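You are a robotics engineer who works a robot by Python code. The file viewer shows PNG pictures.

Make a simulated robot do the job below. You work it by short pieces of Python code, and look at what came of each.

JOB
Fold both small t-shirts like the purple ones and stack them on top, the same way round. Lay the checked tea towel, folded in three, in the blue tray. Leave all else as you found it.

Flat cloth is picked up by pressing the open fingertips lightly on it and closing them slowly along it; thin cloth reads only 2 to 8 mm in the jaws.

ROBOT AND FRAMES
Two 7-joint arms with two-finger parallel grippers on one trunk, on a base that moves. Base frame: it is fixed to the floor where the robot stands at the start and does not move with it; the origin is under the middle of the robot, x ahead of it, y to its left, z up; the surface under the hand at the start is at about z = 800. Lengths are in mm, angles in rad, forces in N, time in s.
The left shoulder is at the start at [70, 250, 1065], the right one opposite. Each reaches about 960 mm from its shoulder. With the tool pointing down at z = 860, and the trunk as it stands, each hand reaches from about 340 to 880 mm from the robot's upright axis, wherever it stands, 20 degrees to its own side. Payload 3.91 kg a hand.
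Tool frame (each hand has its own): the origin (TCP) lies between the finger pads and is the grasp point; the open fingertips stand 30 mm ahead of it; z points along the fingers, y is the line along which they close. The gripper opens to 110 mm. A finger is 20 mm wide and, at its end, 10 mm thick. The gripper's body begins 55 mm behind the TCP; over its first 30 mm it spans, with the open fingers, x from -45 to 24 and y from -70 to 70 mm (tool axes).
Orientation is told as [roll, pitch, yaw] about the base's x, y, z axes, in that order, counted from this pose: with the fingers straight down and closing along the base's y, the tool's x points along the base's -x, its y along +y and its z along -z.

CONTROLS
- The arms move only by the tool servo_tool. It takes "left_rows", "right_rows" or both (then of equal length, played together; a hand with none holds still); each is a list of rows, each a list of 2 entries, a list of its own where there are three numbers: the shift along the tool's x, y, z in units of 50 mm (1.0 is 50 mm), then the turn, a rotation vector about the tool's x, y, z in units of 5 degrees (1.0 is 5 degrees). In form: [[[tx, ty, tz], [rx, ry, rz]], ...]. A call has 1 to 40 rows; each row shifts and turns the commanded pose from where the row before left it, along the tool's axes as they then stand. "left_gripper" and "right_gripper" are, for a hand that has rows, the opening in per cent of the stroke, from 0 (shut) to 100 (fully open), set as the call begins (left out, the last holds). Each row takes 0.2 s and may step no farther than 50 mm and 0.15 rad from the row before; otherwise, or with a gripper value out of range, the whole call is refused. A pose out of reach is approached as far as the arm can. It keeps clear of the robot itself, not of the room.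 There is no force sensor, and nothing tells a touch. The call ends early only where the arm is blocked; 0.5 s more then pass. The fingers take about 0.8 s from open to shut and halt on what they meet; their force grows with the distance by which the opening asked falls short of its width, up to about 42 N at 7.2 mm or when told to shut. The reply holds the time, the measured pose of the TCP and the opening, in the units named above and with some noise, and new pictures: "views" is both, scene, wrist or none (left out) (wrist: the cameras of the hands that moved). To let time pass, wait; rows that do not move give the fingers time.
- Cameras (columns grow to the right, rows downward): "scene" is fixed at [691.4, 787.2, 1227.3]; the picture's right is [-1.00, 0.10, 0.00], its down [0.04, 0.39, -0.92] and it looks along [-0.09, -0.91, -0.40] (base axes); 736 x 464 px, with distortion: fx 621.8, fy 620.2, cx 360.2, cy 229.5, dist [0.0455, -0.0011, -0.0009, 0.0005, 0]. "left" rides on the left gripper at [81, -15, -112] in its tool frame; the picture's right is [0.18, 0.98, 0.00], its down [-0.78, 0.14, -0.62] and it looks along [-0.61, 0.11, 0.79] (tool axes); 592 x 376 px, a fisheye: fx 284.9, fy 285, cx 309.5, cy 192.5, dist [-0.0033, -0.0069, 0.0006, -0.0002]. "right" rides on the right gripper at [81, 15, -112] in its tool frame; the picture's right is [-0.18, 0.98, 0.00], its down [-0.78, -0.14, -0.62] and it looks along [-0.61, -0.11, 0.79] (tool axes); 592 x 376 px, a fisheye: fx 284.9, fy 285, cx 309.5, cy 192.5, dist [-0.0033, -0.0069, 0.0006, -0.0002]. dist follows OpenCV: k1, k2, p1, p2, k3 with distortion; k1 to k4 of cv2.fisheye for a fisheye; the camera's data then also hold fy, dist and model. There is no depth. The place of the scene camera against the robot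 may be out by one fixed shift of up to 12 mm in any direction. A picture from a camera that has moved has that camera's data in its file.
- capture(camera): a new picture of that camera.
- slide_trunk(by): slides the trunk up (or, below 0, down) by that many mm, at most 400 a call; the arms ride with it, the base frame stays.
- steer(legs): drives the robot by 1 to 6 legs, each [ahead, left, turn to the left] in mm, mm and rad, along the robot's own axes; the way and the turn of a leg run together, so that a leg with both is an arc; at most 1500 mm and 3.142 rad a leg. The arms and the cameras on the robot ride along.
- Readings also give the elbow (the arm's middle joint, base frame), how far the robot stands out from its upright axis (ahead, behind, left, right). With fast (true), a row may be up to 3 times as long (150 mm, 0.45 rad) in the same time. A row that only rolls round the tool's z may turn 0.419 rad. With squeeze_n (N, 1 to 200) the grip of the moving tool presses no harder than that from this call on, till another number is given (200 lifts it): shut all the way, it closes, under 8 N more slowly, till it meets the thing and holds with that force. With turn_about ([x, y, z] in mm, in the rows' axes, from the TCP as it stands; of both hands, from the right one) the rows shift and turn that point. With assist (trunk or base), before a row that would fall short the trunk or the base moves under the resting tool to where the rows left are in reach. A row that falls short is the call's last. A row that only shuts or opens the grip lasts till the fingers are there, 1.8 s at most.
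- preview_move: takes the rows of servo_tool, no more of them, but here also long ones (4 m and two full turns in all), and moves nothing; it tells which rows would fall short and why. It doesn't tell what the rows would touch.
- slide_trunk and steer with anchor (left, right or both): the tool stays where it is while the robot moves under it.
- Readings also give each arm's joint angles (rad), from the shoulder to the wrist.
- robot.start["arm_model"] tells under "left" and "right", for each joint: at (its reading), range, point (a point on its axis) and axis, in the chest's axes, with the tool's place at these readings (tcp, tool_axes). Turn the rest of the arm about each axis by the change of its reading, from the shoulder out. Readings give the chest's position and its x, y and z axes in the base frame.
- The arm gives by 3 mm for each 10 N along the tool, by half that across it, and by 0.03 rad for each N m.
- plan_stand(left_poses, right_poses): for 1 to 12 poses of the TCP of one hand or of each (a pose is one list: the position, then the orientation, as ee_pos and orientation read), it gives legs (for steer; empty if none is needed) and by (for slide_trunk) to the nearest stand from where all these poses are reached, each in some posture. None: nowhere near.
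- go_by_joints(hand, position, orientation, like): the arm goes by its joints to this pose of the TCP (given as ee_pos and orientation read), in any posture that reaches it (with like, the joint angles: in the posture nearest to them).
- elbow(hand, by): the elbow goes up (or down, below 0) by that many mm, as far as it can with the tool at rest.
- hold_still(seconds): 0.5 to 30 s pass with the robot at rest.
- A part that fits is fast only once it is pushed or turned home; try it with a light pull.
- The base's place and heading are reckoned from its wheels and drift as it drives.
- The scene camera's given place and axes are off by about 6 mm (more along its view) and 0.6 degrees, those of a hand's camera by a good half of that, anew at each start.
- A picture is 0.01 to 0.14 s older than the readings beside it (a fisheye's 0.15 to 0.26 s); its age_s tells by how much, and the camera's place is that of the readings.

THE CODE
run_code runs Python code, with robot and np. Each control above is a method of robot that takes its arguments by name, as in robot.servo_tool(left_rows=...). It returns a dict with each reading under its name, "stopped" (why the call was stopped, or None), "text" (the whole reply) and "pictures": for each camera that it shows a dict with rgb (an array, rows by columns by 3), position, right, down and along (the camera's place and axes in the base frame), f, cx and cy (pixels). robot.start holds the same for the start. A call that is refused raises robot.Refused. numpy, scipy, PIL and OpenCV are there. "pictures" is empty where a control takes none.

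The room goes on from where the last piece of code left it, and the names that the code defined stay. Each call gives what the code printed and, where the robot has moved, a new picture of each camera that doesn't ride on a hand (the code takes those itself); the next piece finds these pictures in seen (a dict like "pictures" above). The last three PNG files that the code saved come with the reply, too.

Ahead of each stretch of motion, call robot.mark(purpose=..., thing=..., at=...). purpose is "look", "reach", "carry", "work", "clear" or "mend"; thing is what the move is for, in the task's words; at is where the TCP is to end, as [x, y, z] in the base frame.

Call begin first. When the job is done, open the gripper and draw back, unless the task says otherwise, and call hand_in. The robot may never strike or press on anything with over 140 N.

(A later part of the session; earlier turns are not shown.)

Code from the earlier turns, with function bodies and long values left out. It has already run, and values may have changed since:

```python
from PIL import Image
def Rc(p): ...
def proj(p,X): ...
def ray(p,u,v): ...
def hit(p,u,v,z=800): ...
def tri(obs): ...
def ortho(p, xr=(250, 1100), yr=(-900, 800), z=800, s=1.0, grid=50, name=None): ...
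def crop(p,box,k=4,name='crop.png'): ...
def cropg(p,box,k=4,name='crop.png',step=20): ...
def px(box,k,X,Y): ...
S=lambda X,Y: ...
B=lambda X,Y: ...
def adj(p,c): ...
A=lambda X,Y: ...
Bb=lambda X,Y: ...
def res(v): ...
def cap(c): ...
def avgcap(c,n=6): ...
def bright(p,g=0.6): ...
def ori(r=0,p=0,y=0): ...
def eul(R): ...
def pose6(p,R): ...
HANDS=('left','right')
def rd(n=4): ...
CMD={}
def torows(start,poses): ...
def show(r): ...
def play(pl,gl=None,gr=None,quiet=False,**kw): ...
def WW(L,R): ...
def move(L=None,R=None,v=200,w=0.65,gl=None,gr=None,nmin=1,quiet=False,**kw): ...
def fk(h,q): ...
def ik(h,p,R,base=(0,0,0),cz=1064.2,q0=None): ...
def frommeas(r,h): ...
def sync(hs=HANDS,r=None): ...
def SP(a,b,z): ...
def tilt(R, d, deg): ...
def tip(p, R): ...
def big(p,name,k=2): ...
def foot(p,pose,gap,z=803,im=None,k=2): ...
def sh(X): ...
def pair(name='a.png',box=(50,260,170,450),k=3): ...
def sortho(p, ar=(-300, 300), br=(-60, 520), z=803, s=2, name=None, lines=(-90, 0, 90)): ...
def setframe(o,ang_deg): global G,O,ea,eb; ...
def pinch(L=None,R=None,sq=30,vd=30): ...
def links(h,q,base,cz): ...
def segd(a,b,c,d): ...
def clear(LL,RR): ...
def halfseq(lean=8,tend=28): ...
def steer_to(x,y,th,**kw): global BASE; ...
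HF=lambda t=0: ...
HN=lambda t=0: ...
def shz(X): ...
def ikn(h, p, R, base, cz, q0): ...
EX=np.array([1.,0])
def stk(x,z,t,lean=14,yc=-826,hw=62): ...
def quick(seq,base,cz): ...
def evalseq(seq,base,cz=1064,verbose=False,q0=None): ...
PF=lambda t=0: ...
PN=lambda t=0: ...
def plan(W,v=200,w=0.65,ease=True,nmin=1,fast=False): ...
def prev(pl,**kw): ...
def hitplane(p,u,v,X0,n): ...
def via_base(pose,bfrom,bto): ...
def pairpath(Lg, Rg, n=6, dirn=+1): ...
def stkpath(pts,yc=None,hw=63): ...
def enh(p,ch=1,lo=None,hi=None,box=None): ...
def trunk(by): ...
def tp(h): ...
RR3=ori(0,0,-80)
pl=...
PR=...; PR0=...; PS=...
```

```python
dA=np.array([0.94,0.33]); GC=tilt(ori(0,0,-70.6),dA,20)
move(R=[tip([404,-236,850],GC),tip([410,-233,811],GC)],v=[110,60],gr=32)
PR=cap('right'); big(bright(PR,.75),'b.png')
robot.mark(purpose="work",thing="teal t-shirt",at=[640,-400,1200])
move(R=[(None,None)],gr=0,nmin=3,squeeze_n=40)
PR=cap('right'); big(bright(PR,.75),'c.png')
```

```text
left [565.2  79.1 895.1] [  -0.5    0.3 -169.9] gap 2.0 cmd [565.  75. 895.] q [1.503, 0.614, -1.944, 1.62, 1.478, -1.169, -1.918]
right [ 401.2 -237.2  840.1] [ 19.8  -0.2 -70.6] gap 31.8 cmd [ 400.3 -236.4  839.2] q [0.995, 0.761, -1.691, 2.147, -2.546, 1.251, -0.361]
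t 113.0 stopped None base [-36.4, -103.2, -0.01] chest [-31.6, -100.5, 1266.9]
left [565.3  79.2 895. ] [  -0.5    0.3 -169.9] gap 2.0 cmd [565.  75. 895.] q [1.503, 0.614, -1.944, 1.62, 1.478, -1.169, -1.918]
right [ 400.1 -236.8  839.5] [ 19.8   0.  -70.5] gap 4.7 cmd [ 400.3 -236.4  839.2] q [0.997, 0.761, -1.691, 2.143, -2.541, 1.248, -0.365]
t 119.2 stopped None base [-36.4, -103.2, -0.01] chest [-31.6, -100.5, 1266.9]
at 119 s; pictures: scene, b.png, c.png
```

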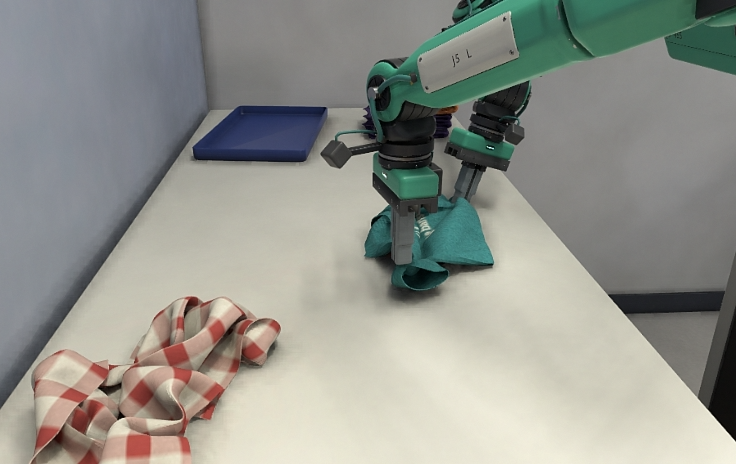

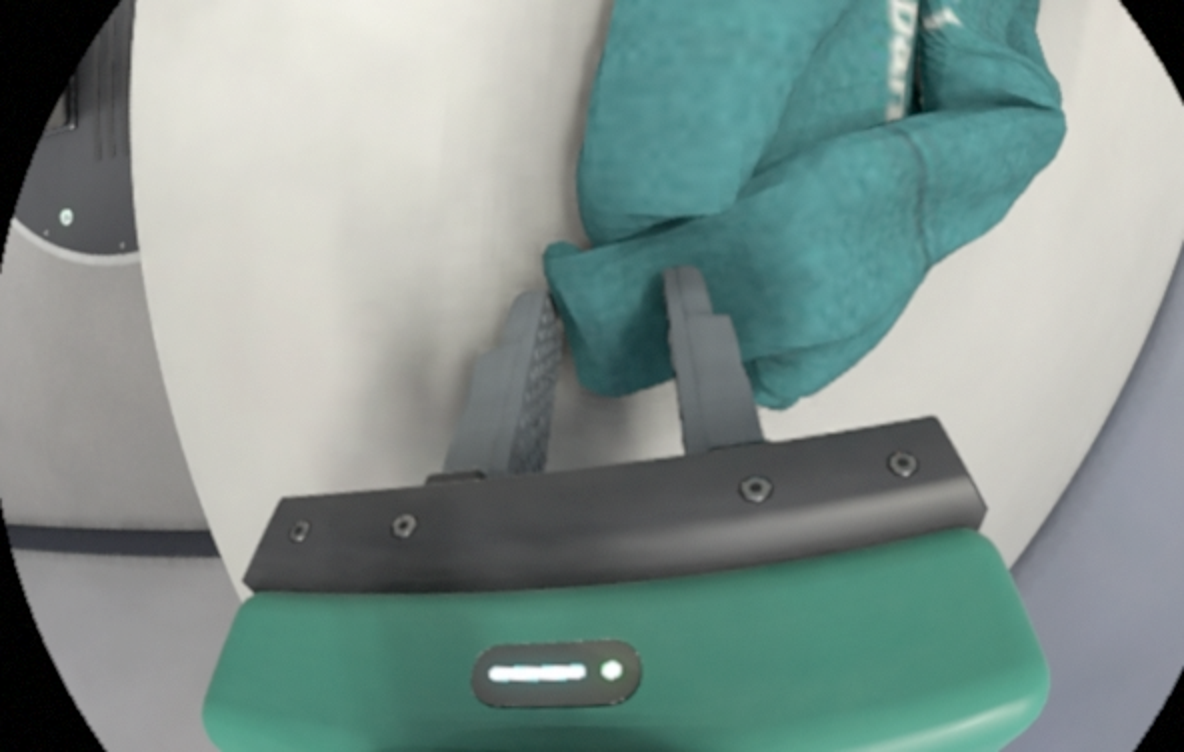

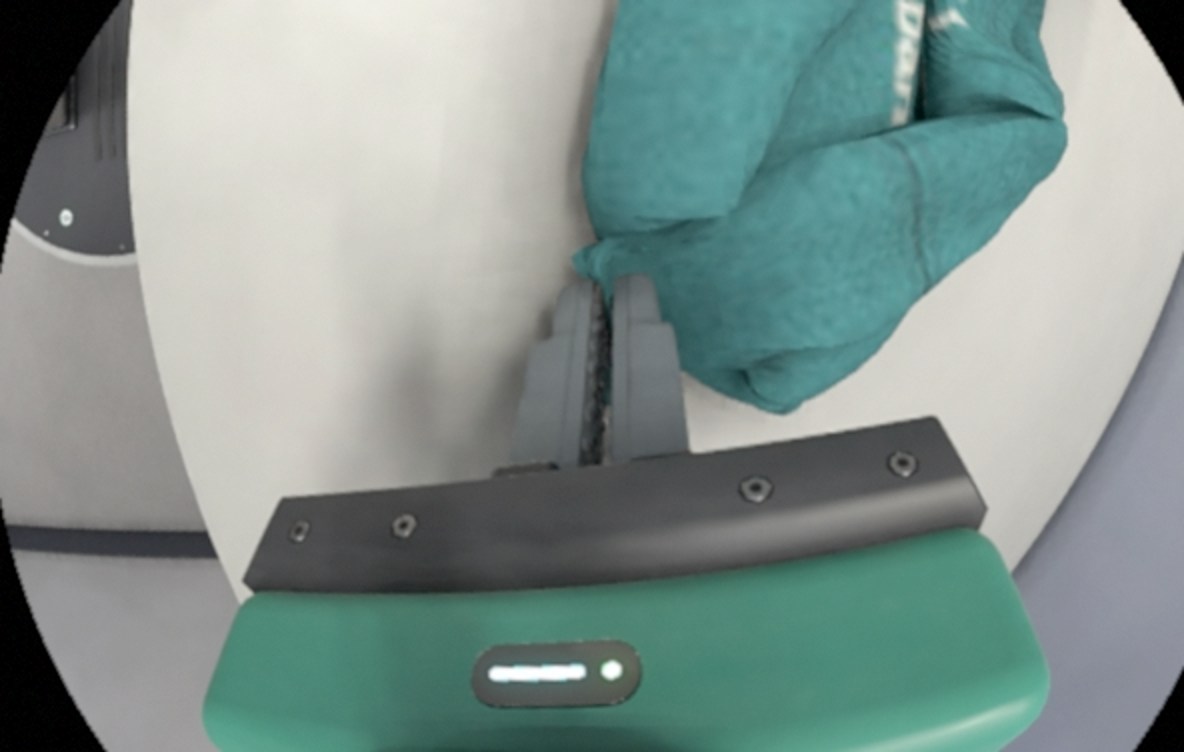

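```python
Ls=[tip([570,70,930],ori(0,0,-172)),tip([600,55,1060],tilt(ori(0,0,-176),EX,10)),tip([680,45,1190],tilt(ori(0,0,-180),EX,20))]
Rs=[tip([440,-270,910],tilt(ori(0,0,-52),EX,15)),tip([550,-330,1060],tilt(ori(0,0,-22),EX,15)),tip([680,-375,1190],tilt(ori(0,0,0),EX,20))]
pl=plan(WW(Ls,Rs),v=190,w=0.7)
if prev(pl):
    play(pl)
    print([np.degrees(eul(CMD[h][1])).round(1) for h in HANDS])
    PS=cap('scene');PL=cap('left');PR=cap('right'); big(bright(PL,.75),'b.png'); big(bright(PR,.75),'c.png'); cropg(bright(PS,.6),(230,0,430,280),4,'a.png')
```

```text
14 rows: every row is in reach
left [ 667.8   45.5 1216.7] [  -0.6   20.2 -179.9] gap 2.0 cmd [ 669.7   45.  1218.2] q [1.916, 0.548, -1.745, 1.525, 1.562, -1.403, -2.152]
right [ 671.1 -372.8 1218.3] [  0.  -19.8  -0.1] gap 4.2 cmd [ 669.7 -375.  1218.2] q [1.751, 0.75, -1.497, 1.522, -1.693, 1.52, -2.379]
t 123.2 stopped None base [-36.4, -103.2, -0.01] chest [-31.8, -102.5, 1267.2]
[array([  0.,  20., 180.]), array([ -0., -20.,   0.])]
at 123 s; pictures: scene, b.png, c.png, a.png
```

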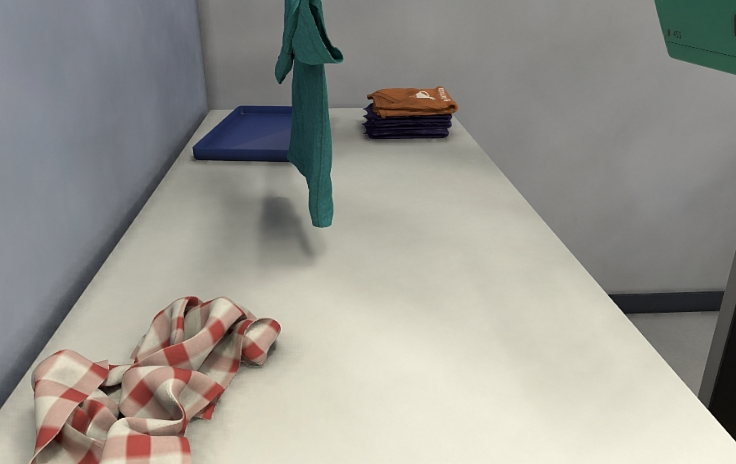

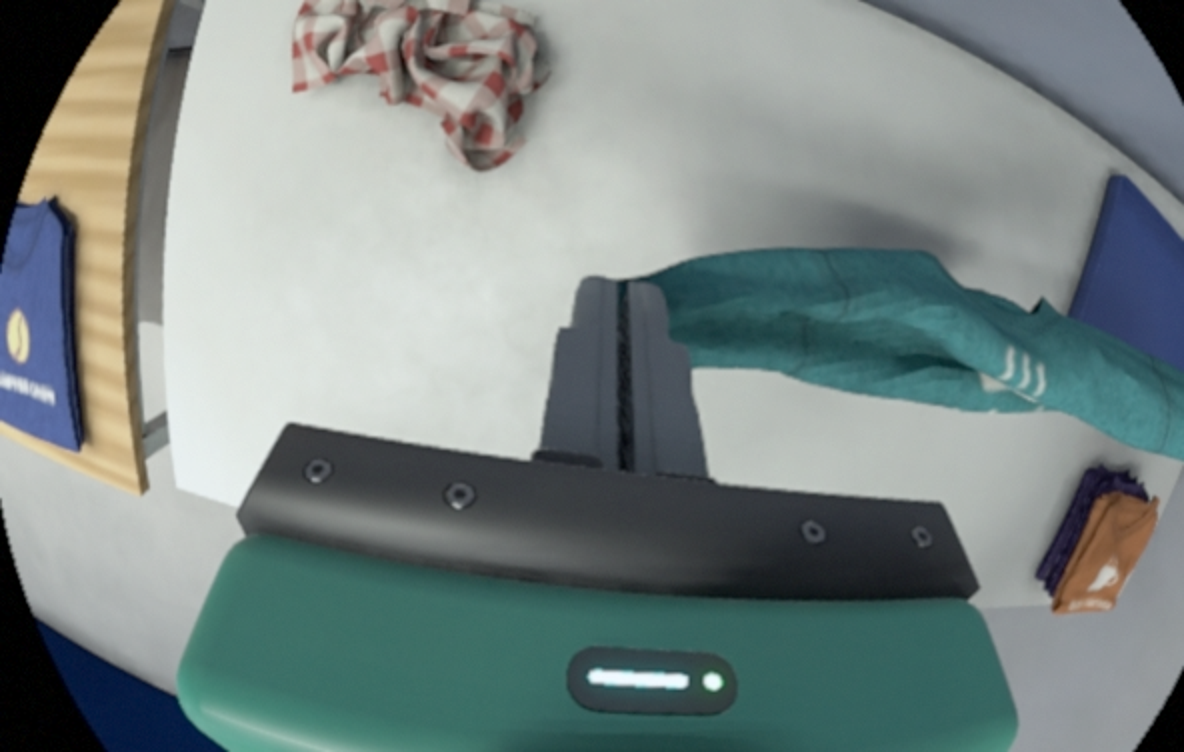

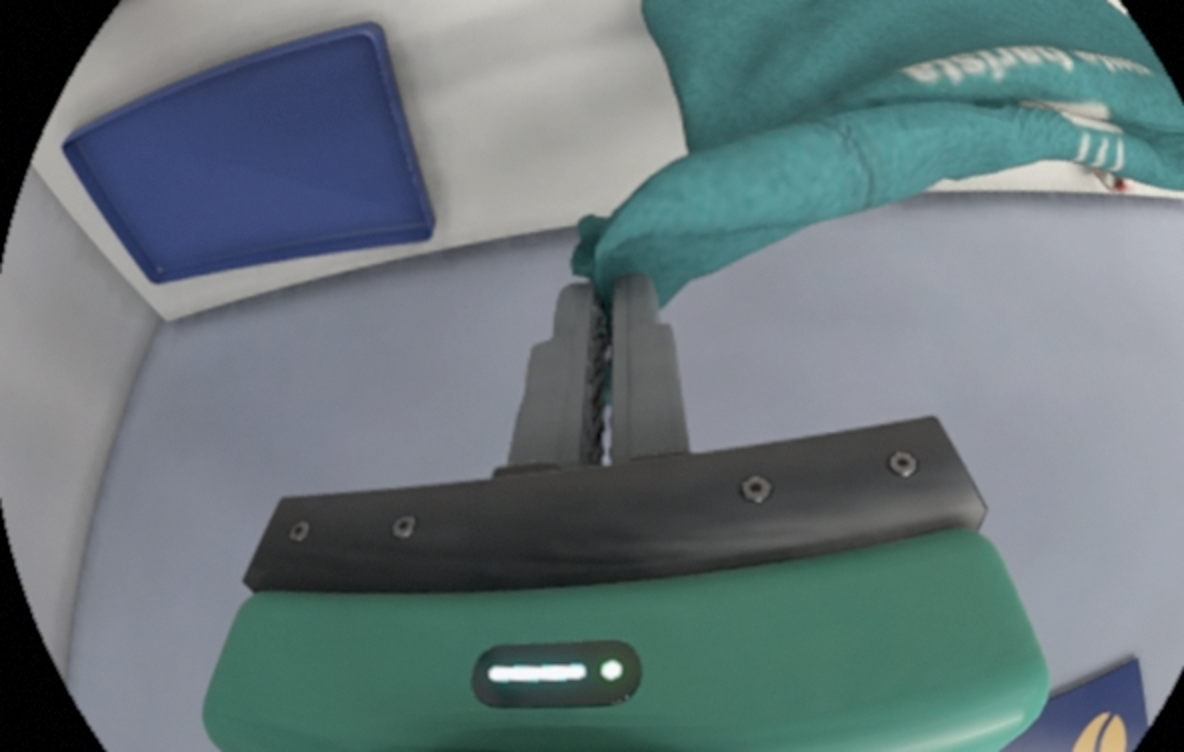

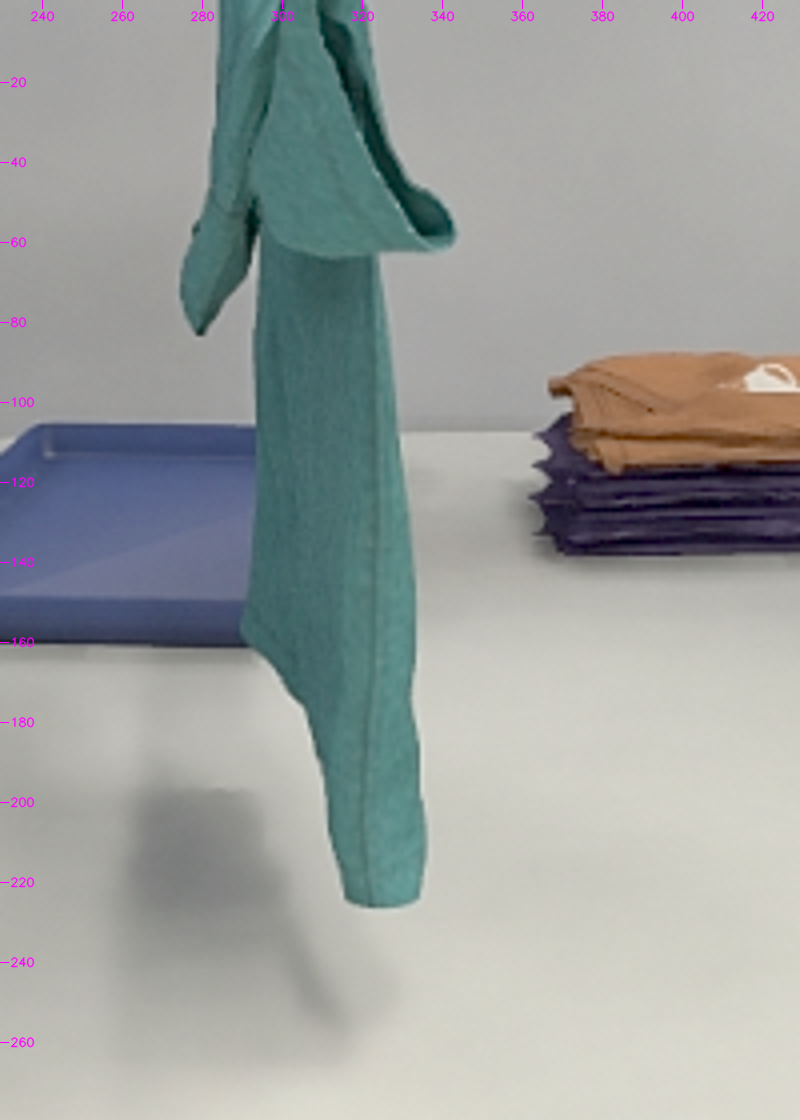

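```python
print(hitplane(PS,325,226,[0,-15,0],[0,1,0]),hitplane(PS,291,158,[0,-320,0],[0,1,0]))
path=[(780,1175,28,216),(845,1125,30,220),(775,1065,28,220),(640,935,25,220),(540,850,22,220),(480,822,20,220)]
Ls=[tip([x,-165+hw,z],tilt(ori(0,0,-180),EX,t)) for x,z,t,hw in path]; Rs=[tip([x+10,-165-hw,z],tilt(ori(0,0,0),EX,t)) for x,z,t,hw in path]
pl=plan(WW(Ls,Rs),v=170,w=0.7)
if prev(pl):
    play(pl)
    PS=cap('scene');PL=cap('left');PR=cap('right'); big(bright(PL,.75),'b.png'); big(bright(PR,.75),'c.png'); ortho(bright(PS,.6),xr=(300,950),yr=(-500,150),z=803,s=1.7,name='a.png')
```

```text
[662.23944707 -15.         875.46922282] [ 712.58208321 -320.          882.6010703 ]
21 rows: every row is in reach
left [470.   56.4 848.5] [  -0.8   20.2 -179.8] gap 2.0 cmd [469.7  55.  850.2] q [1.403, 0.667, -2.066, 2.016, 0.757, -1.122, -1.466]
right [ 479.6 -384.5  850.7] [  0.1 -20.1  -0.2] gap 4.2 cmd [ 479.7 -385.   850.2] q [1.176, 0.998, -1.765, 2.007, -2.374, 1.066, -1.878]
t 129.6 stopped None base [-36.4, -103.2, -0.01] chest [-32.9, -102.1, 1265.6]
at 130 s; pictures: scene, b.png, c.png, a.png
```

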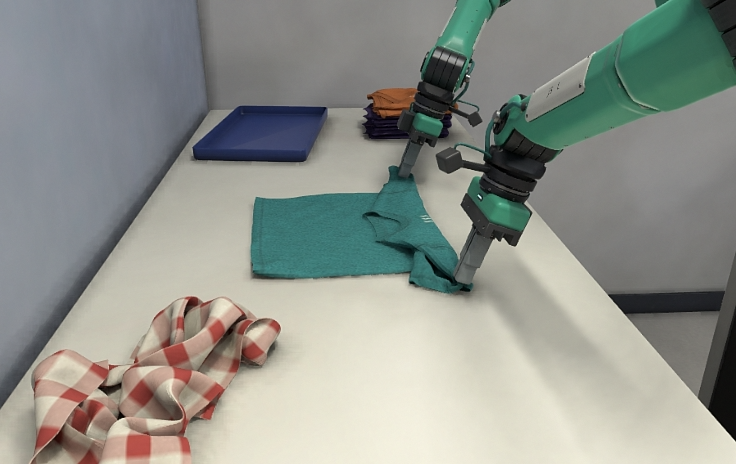

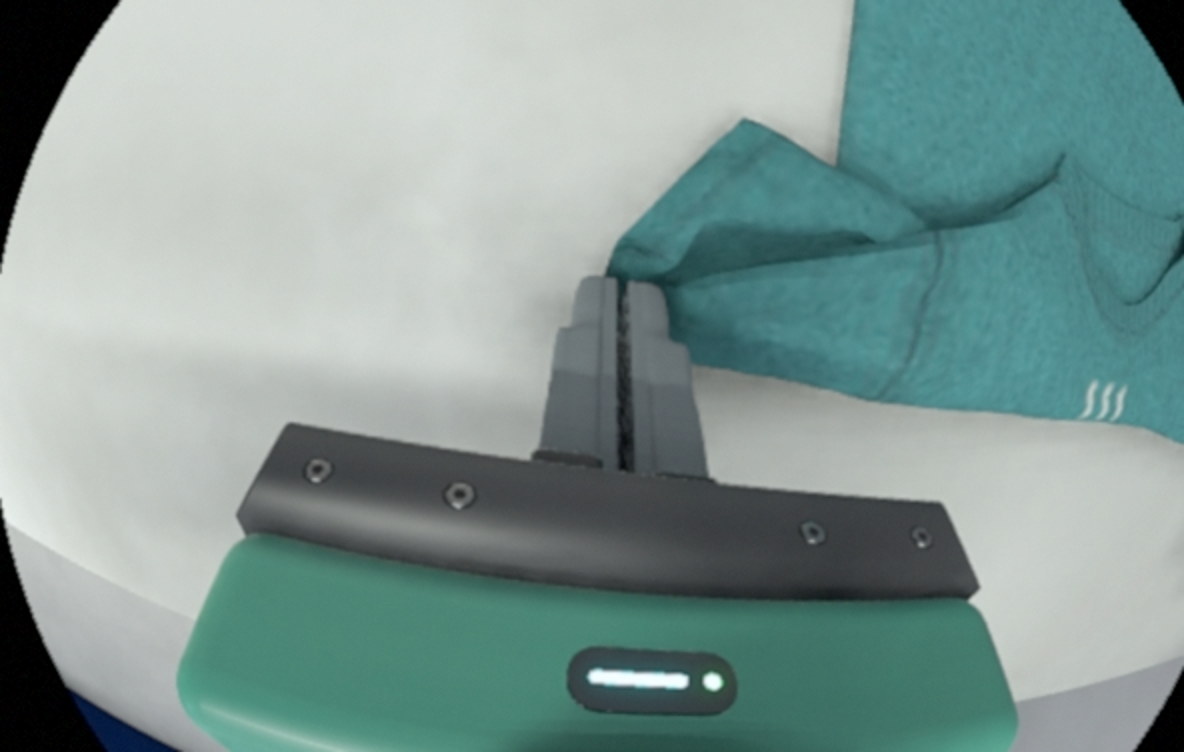

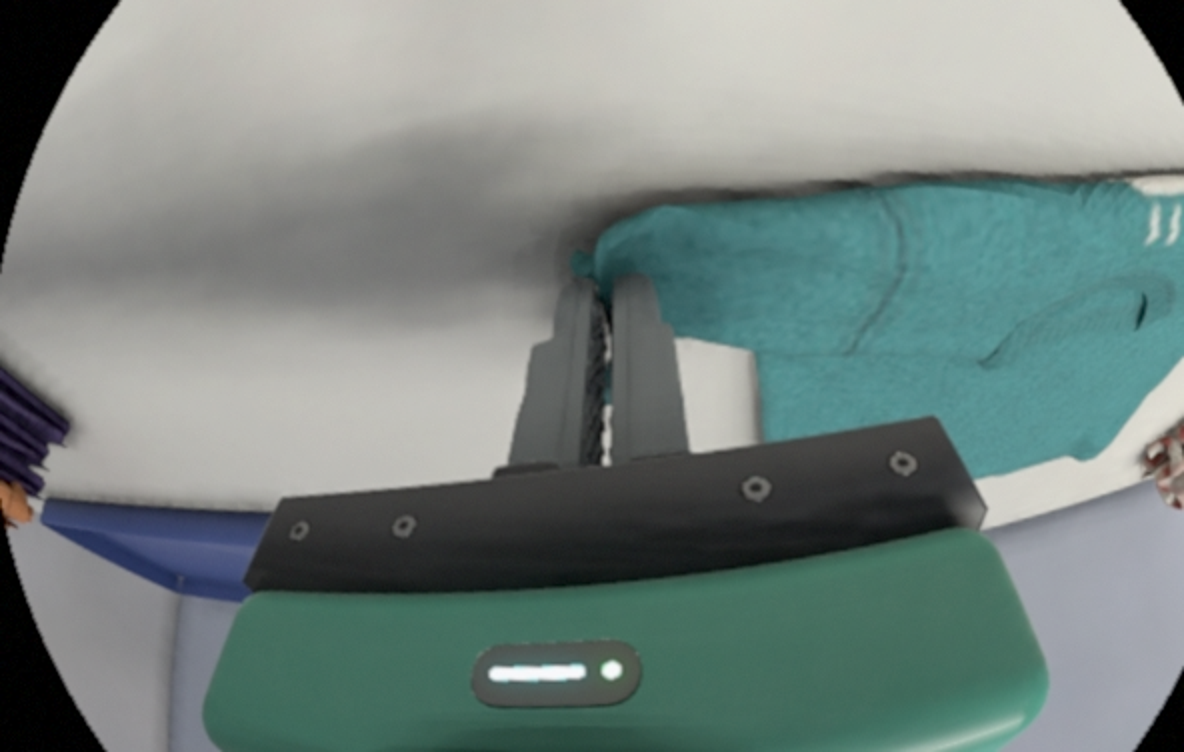

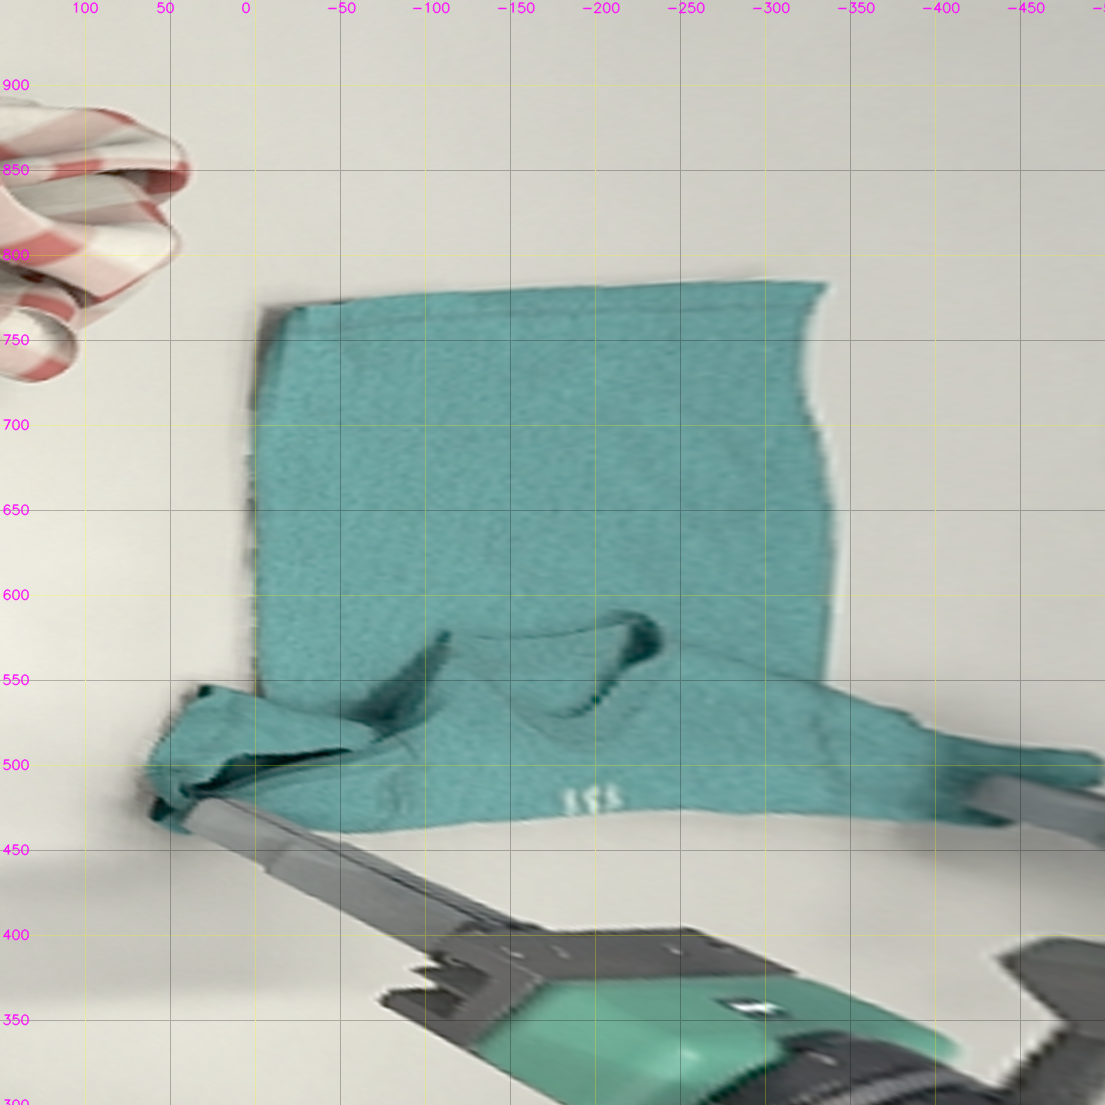

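```python
PS=avgcap('scene',4);PL=avgcap('left',3);PR=avgcap('right',3)
cropg(enh(PS,lo=5,hi=130),(345,155,485,300),8,'a.png',10); cropg(enh(PL,lo=20,hi=150),(295,40,592,230),5,'b.png'); cropg(enh(PR,lo=20,hi=150),(280,75,592,240),5,'c.png')
```

```text
at 130 s; pictures: a.png, b.png, c.png
```

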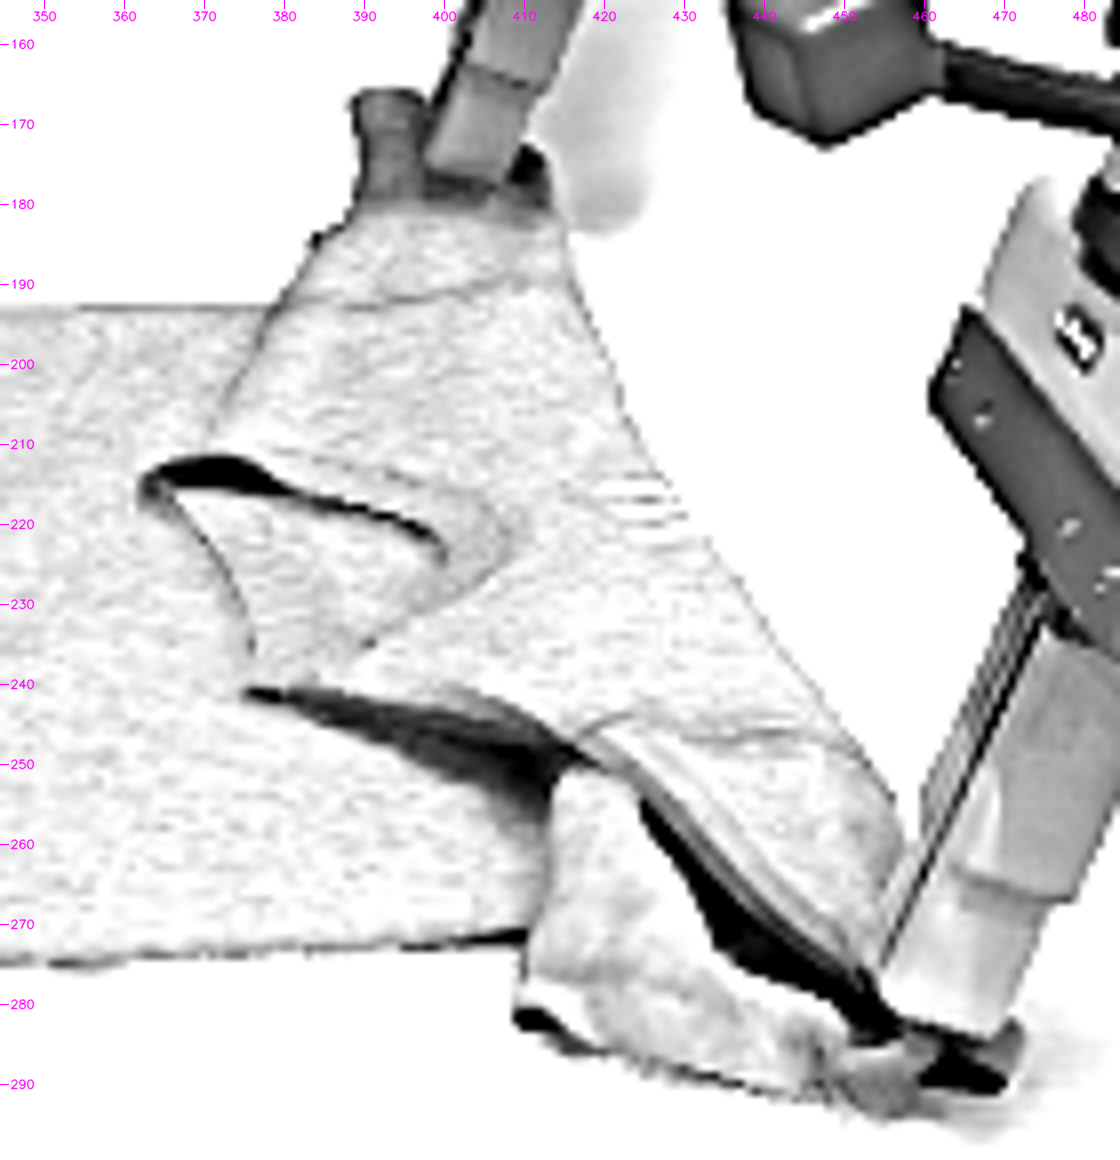

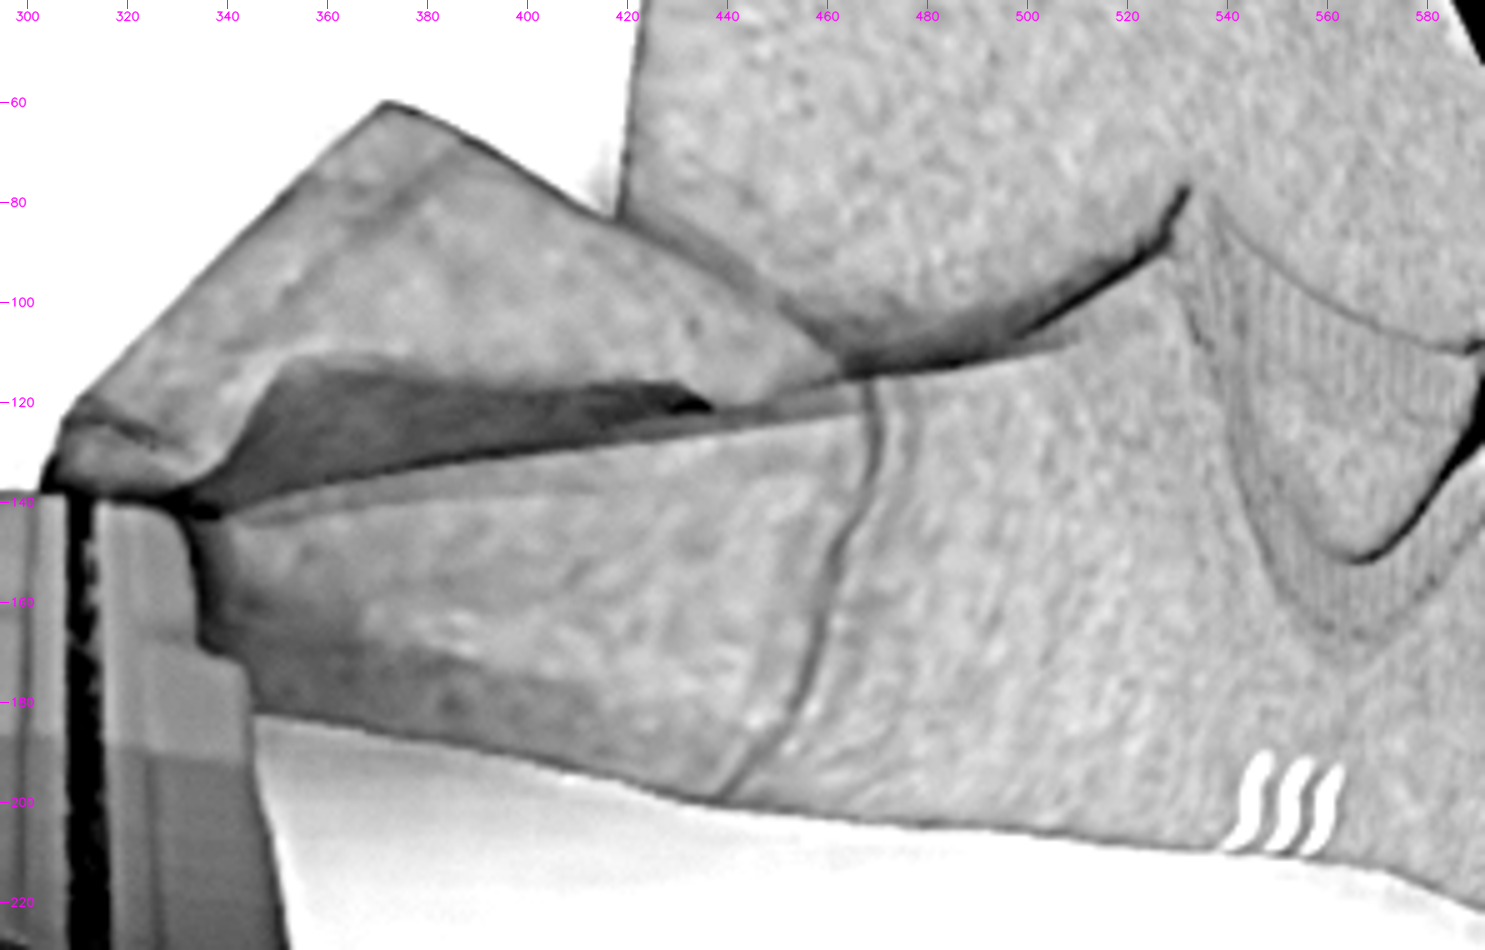

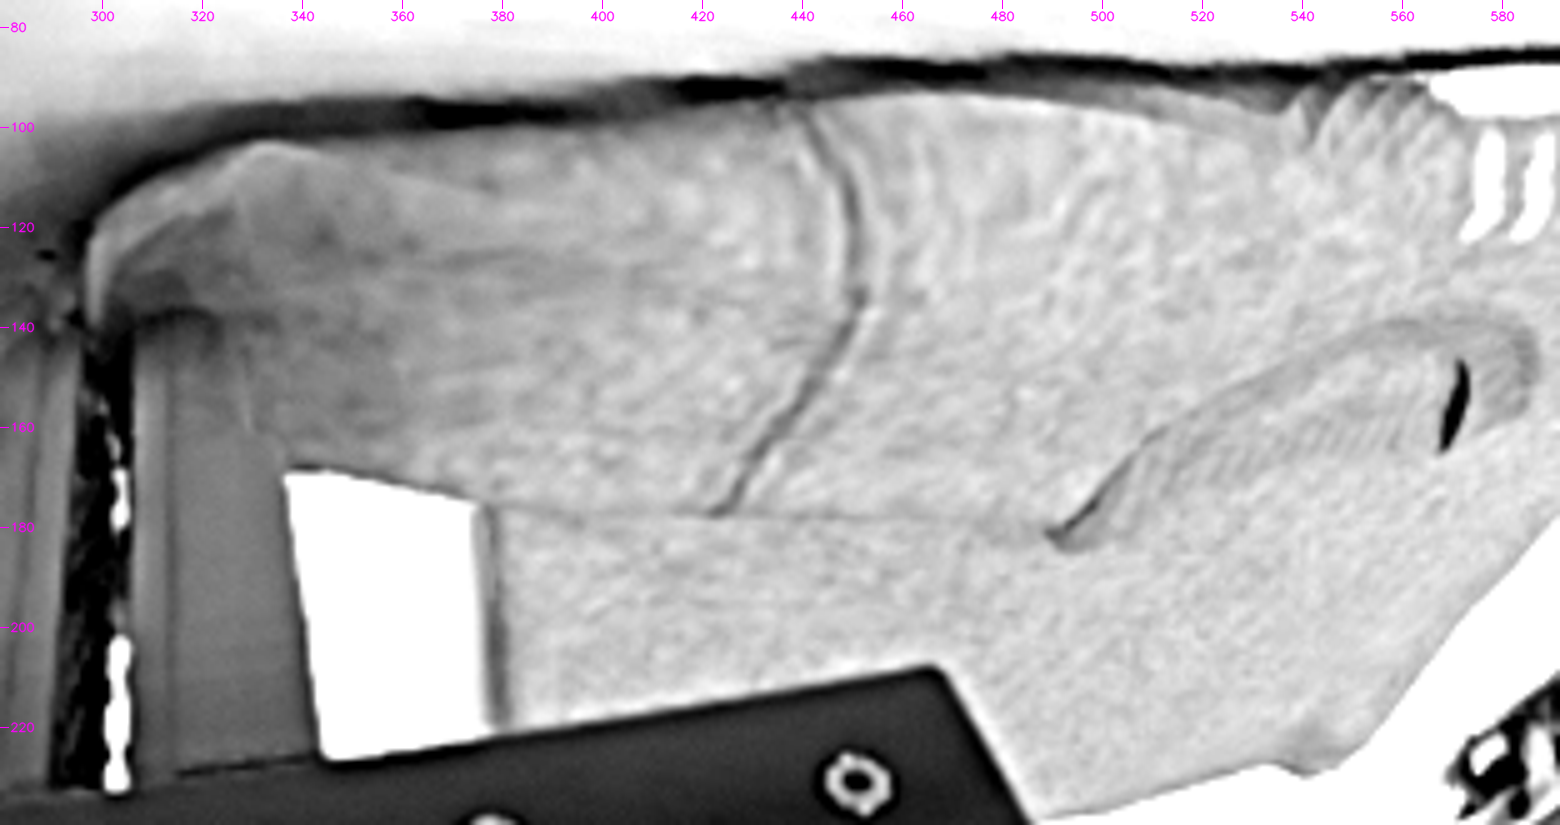

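```python
for nm,obs in [('L collar tip',[(PL,533,77),(PS,375,241)]),('L shoulder seam',[(PL,468,116),(PS,417,247)]),('neck scoop',[(PL,566,152),(PS,400,223)]),('neck scoop R',[(PR,572,147),(PS,400,223)]),
  ('R collar tip',[(PR,491,183),(PS,362,216)]),('R shoulder seam',[(PR,423,177),(PS,379,193)]),('L cuff low',[(PL,372,60),(PS,409,281)]),('armpit',[(PL,418,82),(PS,410,272)]),('steam',[(PL,553,190),(PR,589,122)])]:
    X,e=tri(obs); print(nm,X.round(1),np.round(e,1))
```

```text
L collar tip [ 579.6 -115.2  802.1] [0.5 0.5]
L shoulder seam [524.6 -37.5 825.2] [0.2 0.2]
neck scoop [ 529.4 -183.   803.6] [1.7 1.7]
neck scoop R [ 531.2 -146.3  816.4] [3.1 3.1]
R collar tip [ 590.2 -215.8  803.8] [0.8 0.8]
R shoulder seam [ 549.2 -300.8  812.9] [2.1 2.1]
L cuff low [546.   26.3 802.8] [0.9 0.9]
armpit [539.6  -9.1 798.7] [0.2 0.2]
steam [ 491.1 -154.3  820.7] [2. 2.]
at 130 s; pictures: none, as the robot has not moved
```

```python
robot.mark(purpose="reach",thing="teal t-shirt",at=[548,-58,838])
move(L=[(CMD['left'][0]+[0,0,-4],None)],gl=26,nmin=2,quiet=True)
nS=np.array([-0.84,-0.54]); GSL=tilt(ori(0,0,-237),nS,25)
pl=plan(WW([tip([478,68,850],tilt(ori(0,0,-185),EX,15)),tip([515,10,885],ori(0,0,-212)),tip([545,-60,850],GSL)],None),v=160,w=0.72)
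if prev(pl):
    play(pl,gl=30)
    PL0=PL; PS=avgcap('scene',3);PL=avgcap('left',3);PR=cap('right'); Image.fromarray(foot(bright(PL,.75),CMD['left'],30,812)).save('b.png'); big(bright(PR,.75),'c.png'); cropg(enh(PS,lo=5,hi=130),(345,155,485,300),8,'a.png',10)
```

```text
11 rows: left hand would fall short: row 10, 11 (row 10: joint 7 at its end (1 is at the shoulder); short by 21.0 mm and 0.14 rad; another posture of the arm reaches the last pose; with assist the robot looks for a place from which the rows are in reach)
at 131 s; pictures: scene
```

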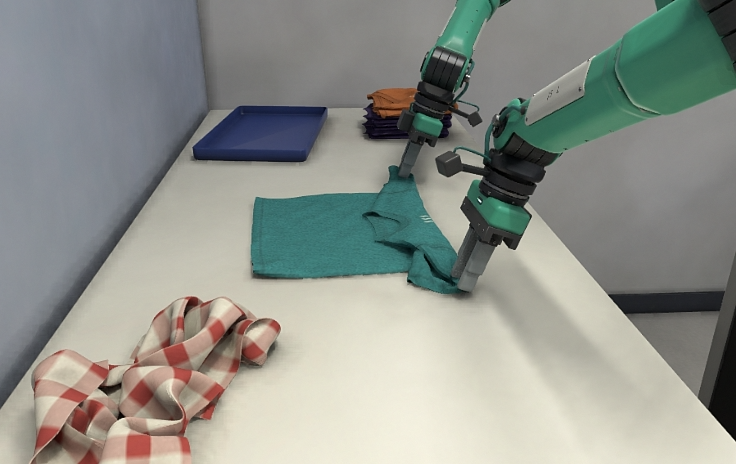

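```python
GSL=tilt(ori(0,0,-60),nS,25)
pl=plan(WW([tip([478,68,850],tilt(ori(0,0,-172),EX,15)),tip([515,10,885],ori(0,0,-115)),tip([545,-60,850],GSL)],None),v=160,w=1.2,fast=True)
if prev(pl):
    play(pl,gl=30,fast=True)
    PL0=PL; PS=avgcap('scene',3);PL=avgcap('left',3);PR=cap('right'); Image.fromarray(foot(bright(PL,.75),CMD['left'],30,812)).save('b.png'); big(bright(PR,.75),'c.png'); cropg(enh(PS,lo=5,hi=130),(345,155,485,300),8,'a.png',10)
```

```text
11 rows: every row is in reach
left [556.6 -50.3 873.9] [-24.7  -0.4 -59.4] gap 30.0 cmd [555.7 -53.1 877.2] q [1.253, 0.37, -1.632, 1.271, 1.77, -1.368, -0.188]
right [ 479.7 -384.6  850.9] [  0.2 -20.1  -0.2] gap 4.2 cmd [ 479.7 -385.   850.2] q [1.176, 0.998, -1.765, 2.009, -2.374, 1.066, -1.878]
t 133.2 stopped None base [-36.4, -103.2, -0.01] chest [-32.0, -102.9, 1266.4]
at 133 s; pictures: scene, b.png, c.png, a.png
```

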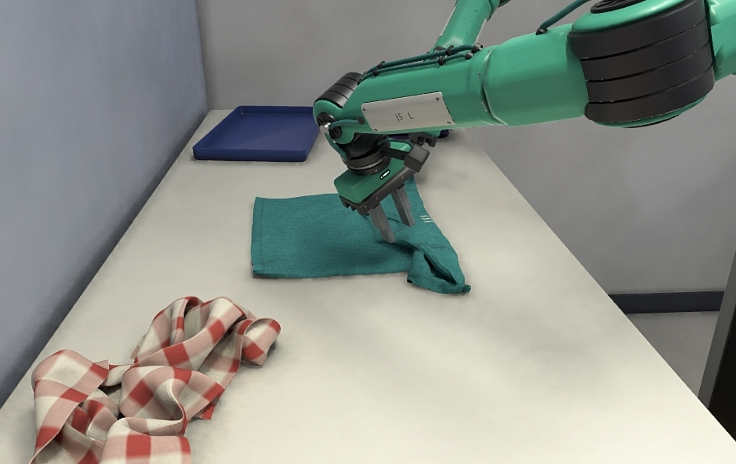

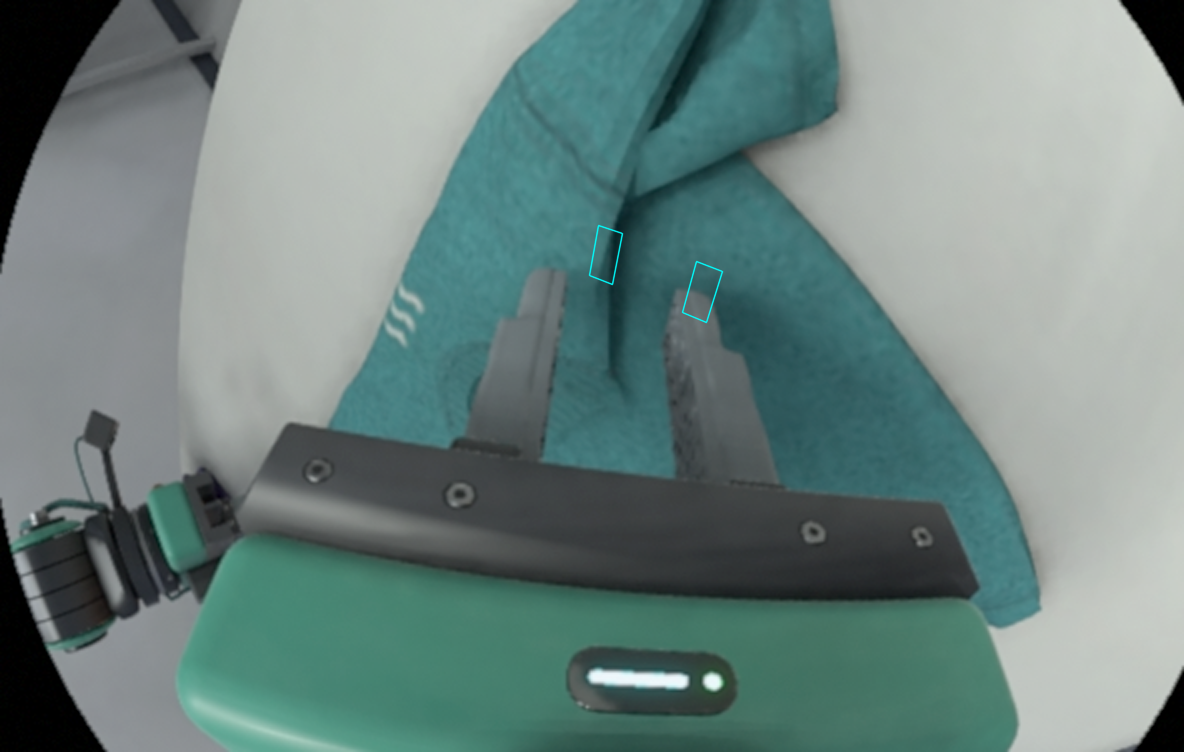

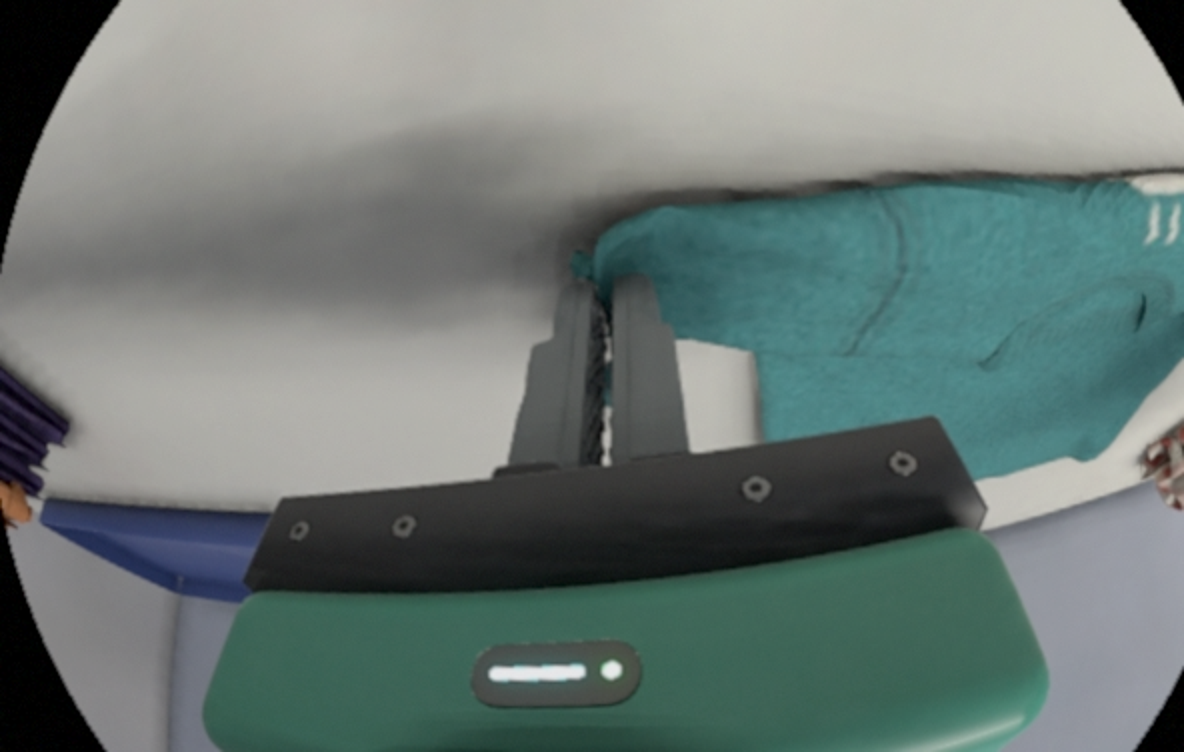

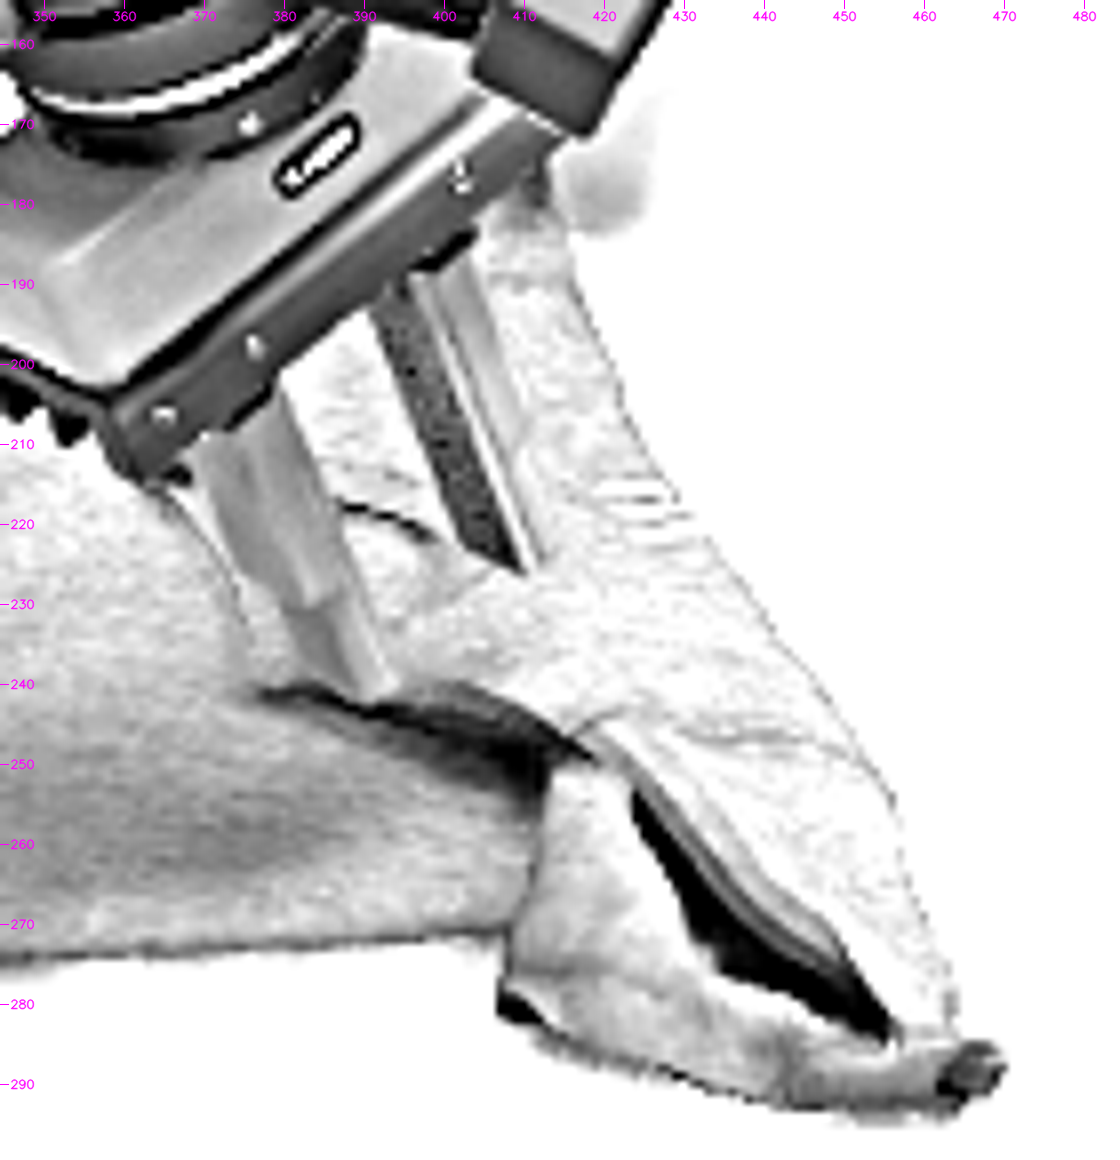

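```python
print(tri([(PL,314,97),(PS,416,246)]),tri([(PL,314,97),(PL0,468,116)]))
for uv in [(306,115),(305,130),(305,150),(305,185)]: print(uv,[hit(PL,*uv,z).round(0)[:2] for z in (812,818,824)])
E=hit(PL,305.5,126,820); print(E)
nS=np.array([-0.85,-0.52]); GSL=tilt(ori(0,0,-58.5),nS,50); n3=np.r_[nS,0]
# lower finger's inner corner lies 9.6 mm behind the tip centre
c0=np.r_[E[:2],825.5]+n3*(9.6-9); c1=np.r_[E[:2],825.5]+n3*(9.6+14)
pl=plan(WW([tip(c0+[0,0,8]-n3*4,GSL),tip(c0,GSL),tip(c1,GSL)],None),v=[80,50,45],w=0.6)
if prev(pl):
    play(pl)
    PS=cap('scene');PL=cap('left'); big(bright(PL,.75),'b.png'); cropg(bright(PS,0.6),(325,175,485,300),8,'a.png',10)
```

```text
(array([524.34436658, -39.43440705, 826.06202799]), [1.6553480443321043, 1.6548562440418721]) (array([523.61842643, -37.7357906 , 826.42963299]), [1.331616865448787, 1.3315732566535368])
(306, 115) [array([525., -60.]), array([526., -57.]), array([527., -53.])]
(305, 130) [array([532., -69.]), array([533., -65.]), array([533., -61.])]
(305, 150) [array([542., -81.]), array([542., -76.]), array([543., -72.])]
(305, 185) [array([ 562., -103.]), array([561., -98.]), array([561., -93.])]
[531.10110007 -61.42490164 820.        ]
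9 rows: every row is in reach
left [530.7 -60.  844.2] [-49.3   0.6 -58. ] gap 30.0 cmd [530.6 -61.7 844.8] q [1.103, 0.3, -1.527, 1.005, 2.053, -1.552, -0.398]
right [ 479.7 -384.7  850.7] [  0.2 -20.1  -0.2] gap 4.2 cmd [ 479.7 -385.   850.2] q [1.175, 0.998, -1.766, 2.009, -2.374, 1.066, -1.878]
t 135.4 stopped None base [-36.4, -103.2, -0.01] chest [-32.1, -103.0, 1266.7]
at 135 s; pictures: scene, b.png, a.png
```

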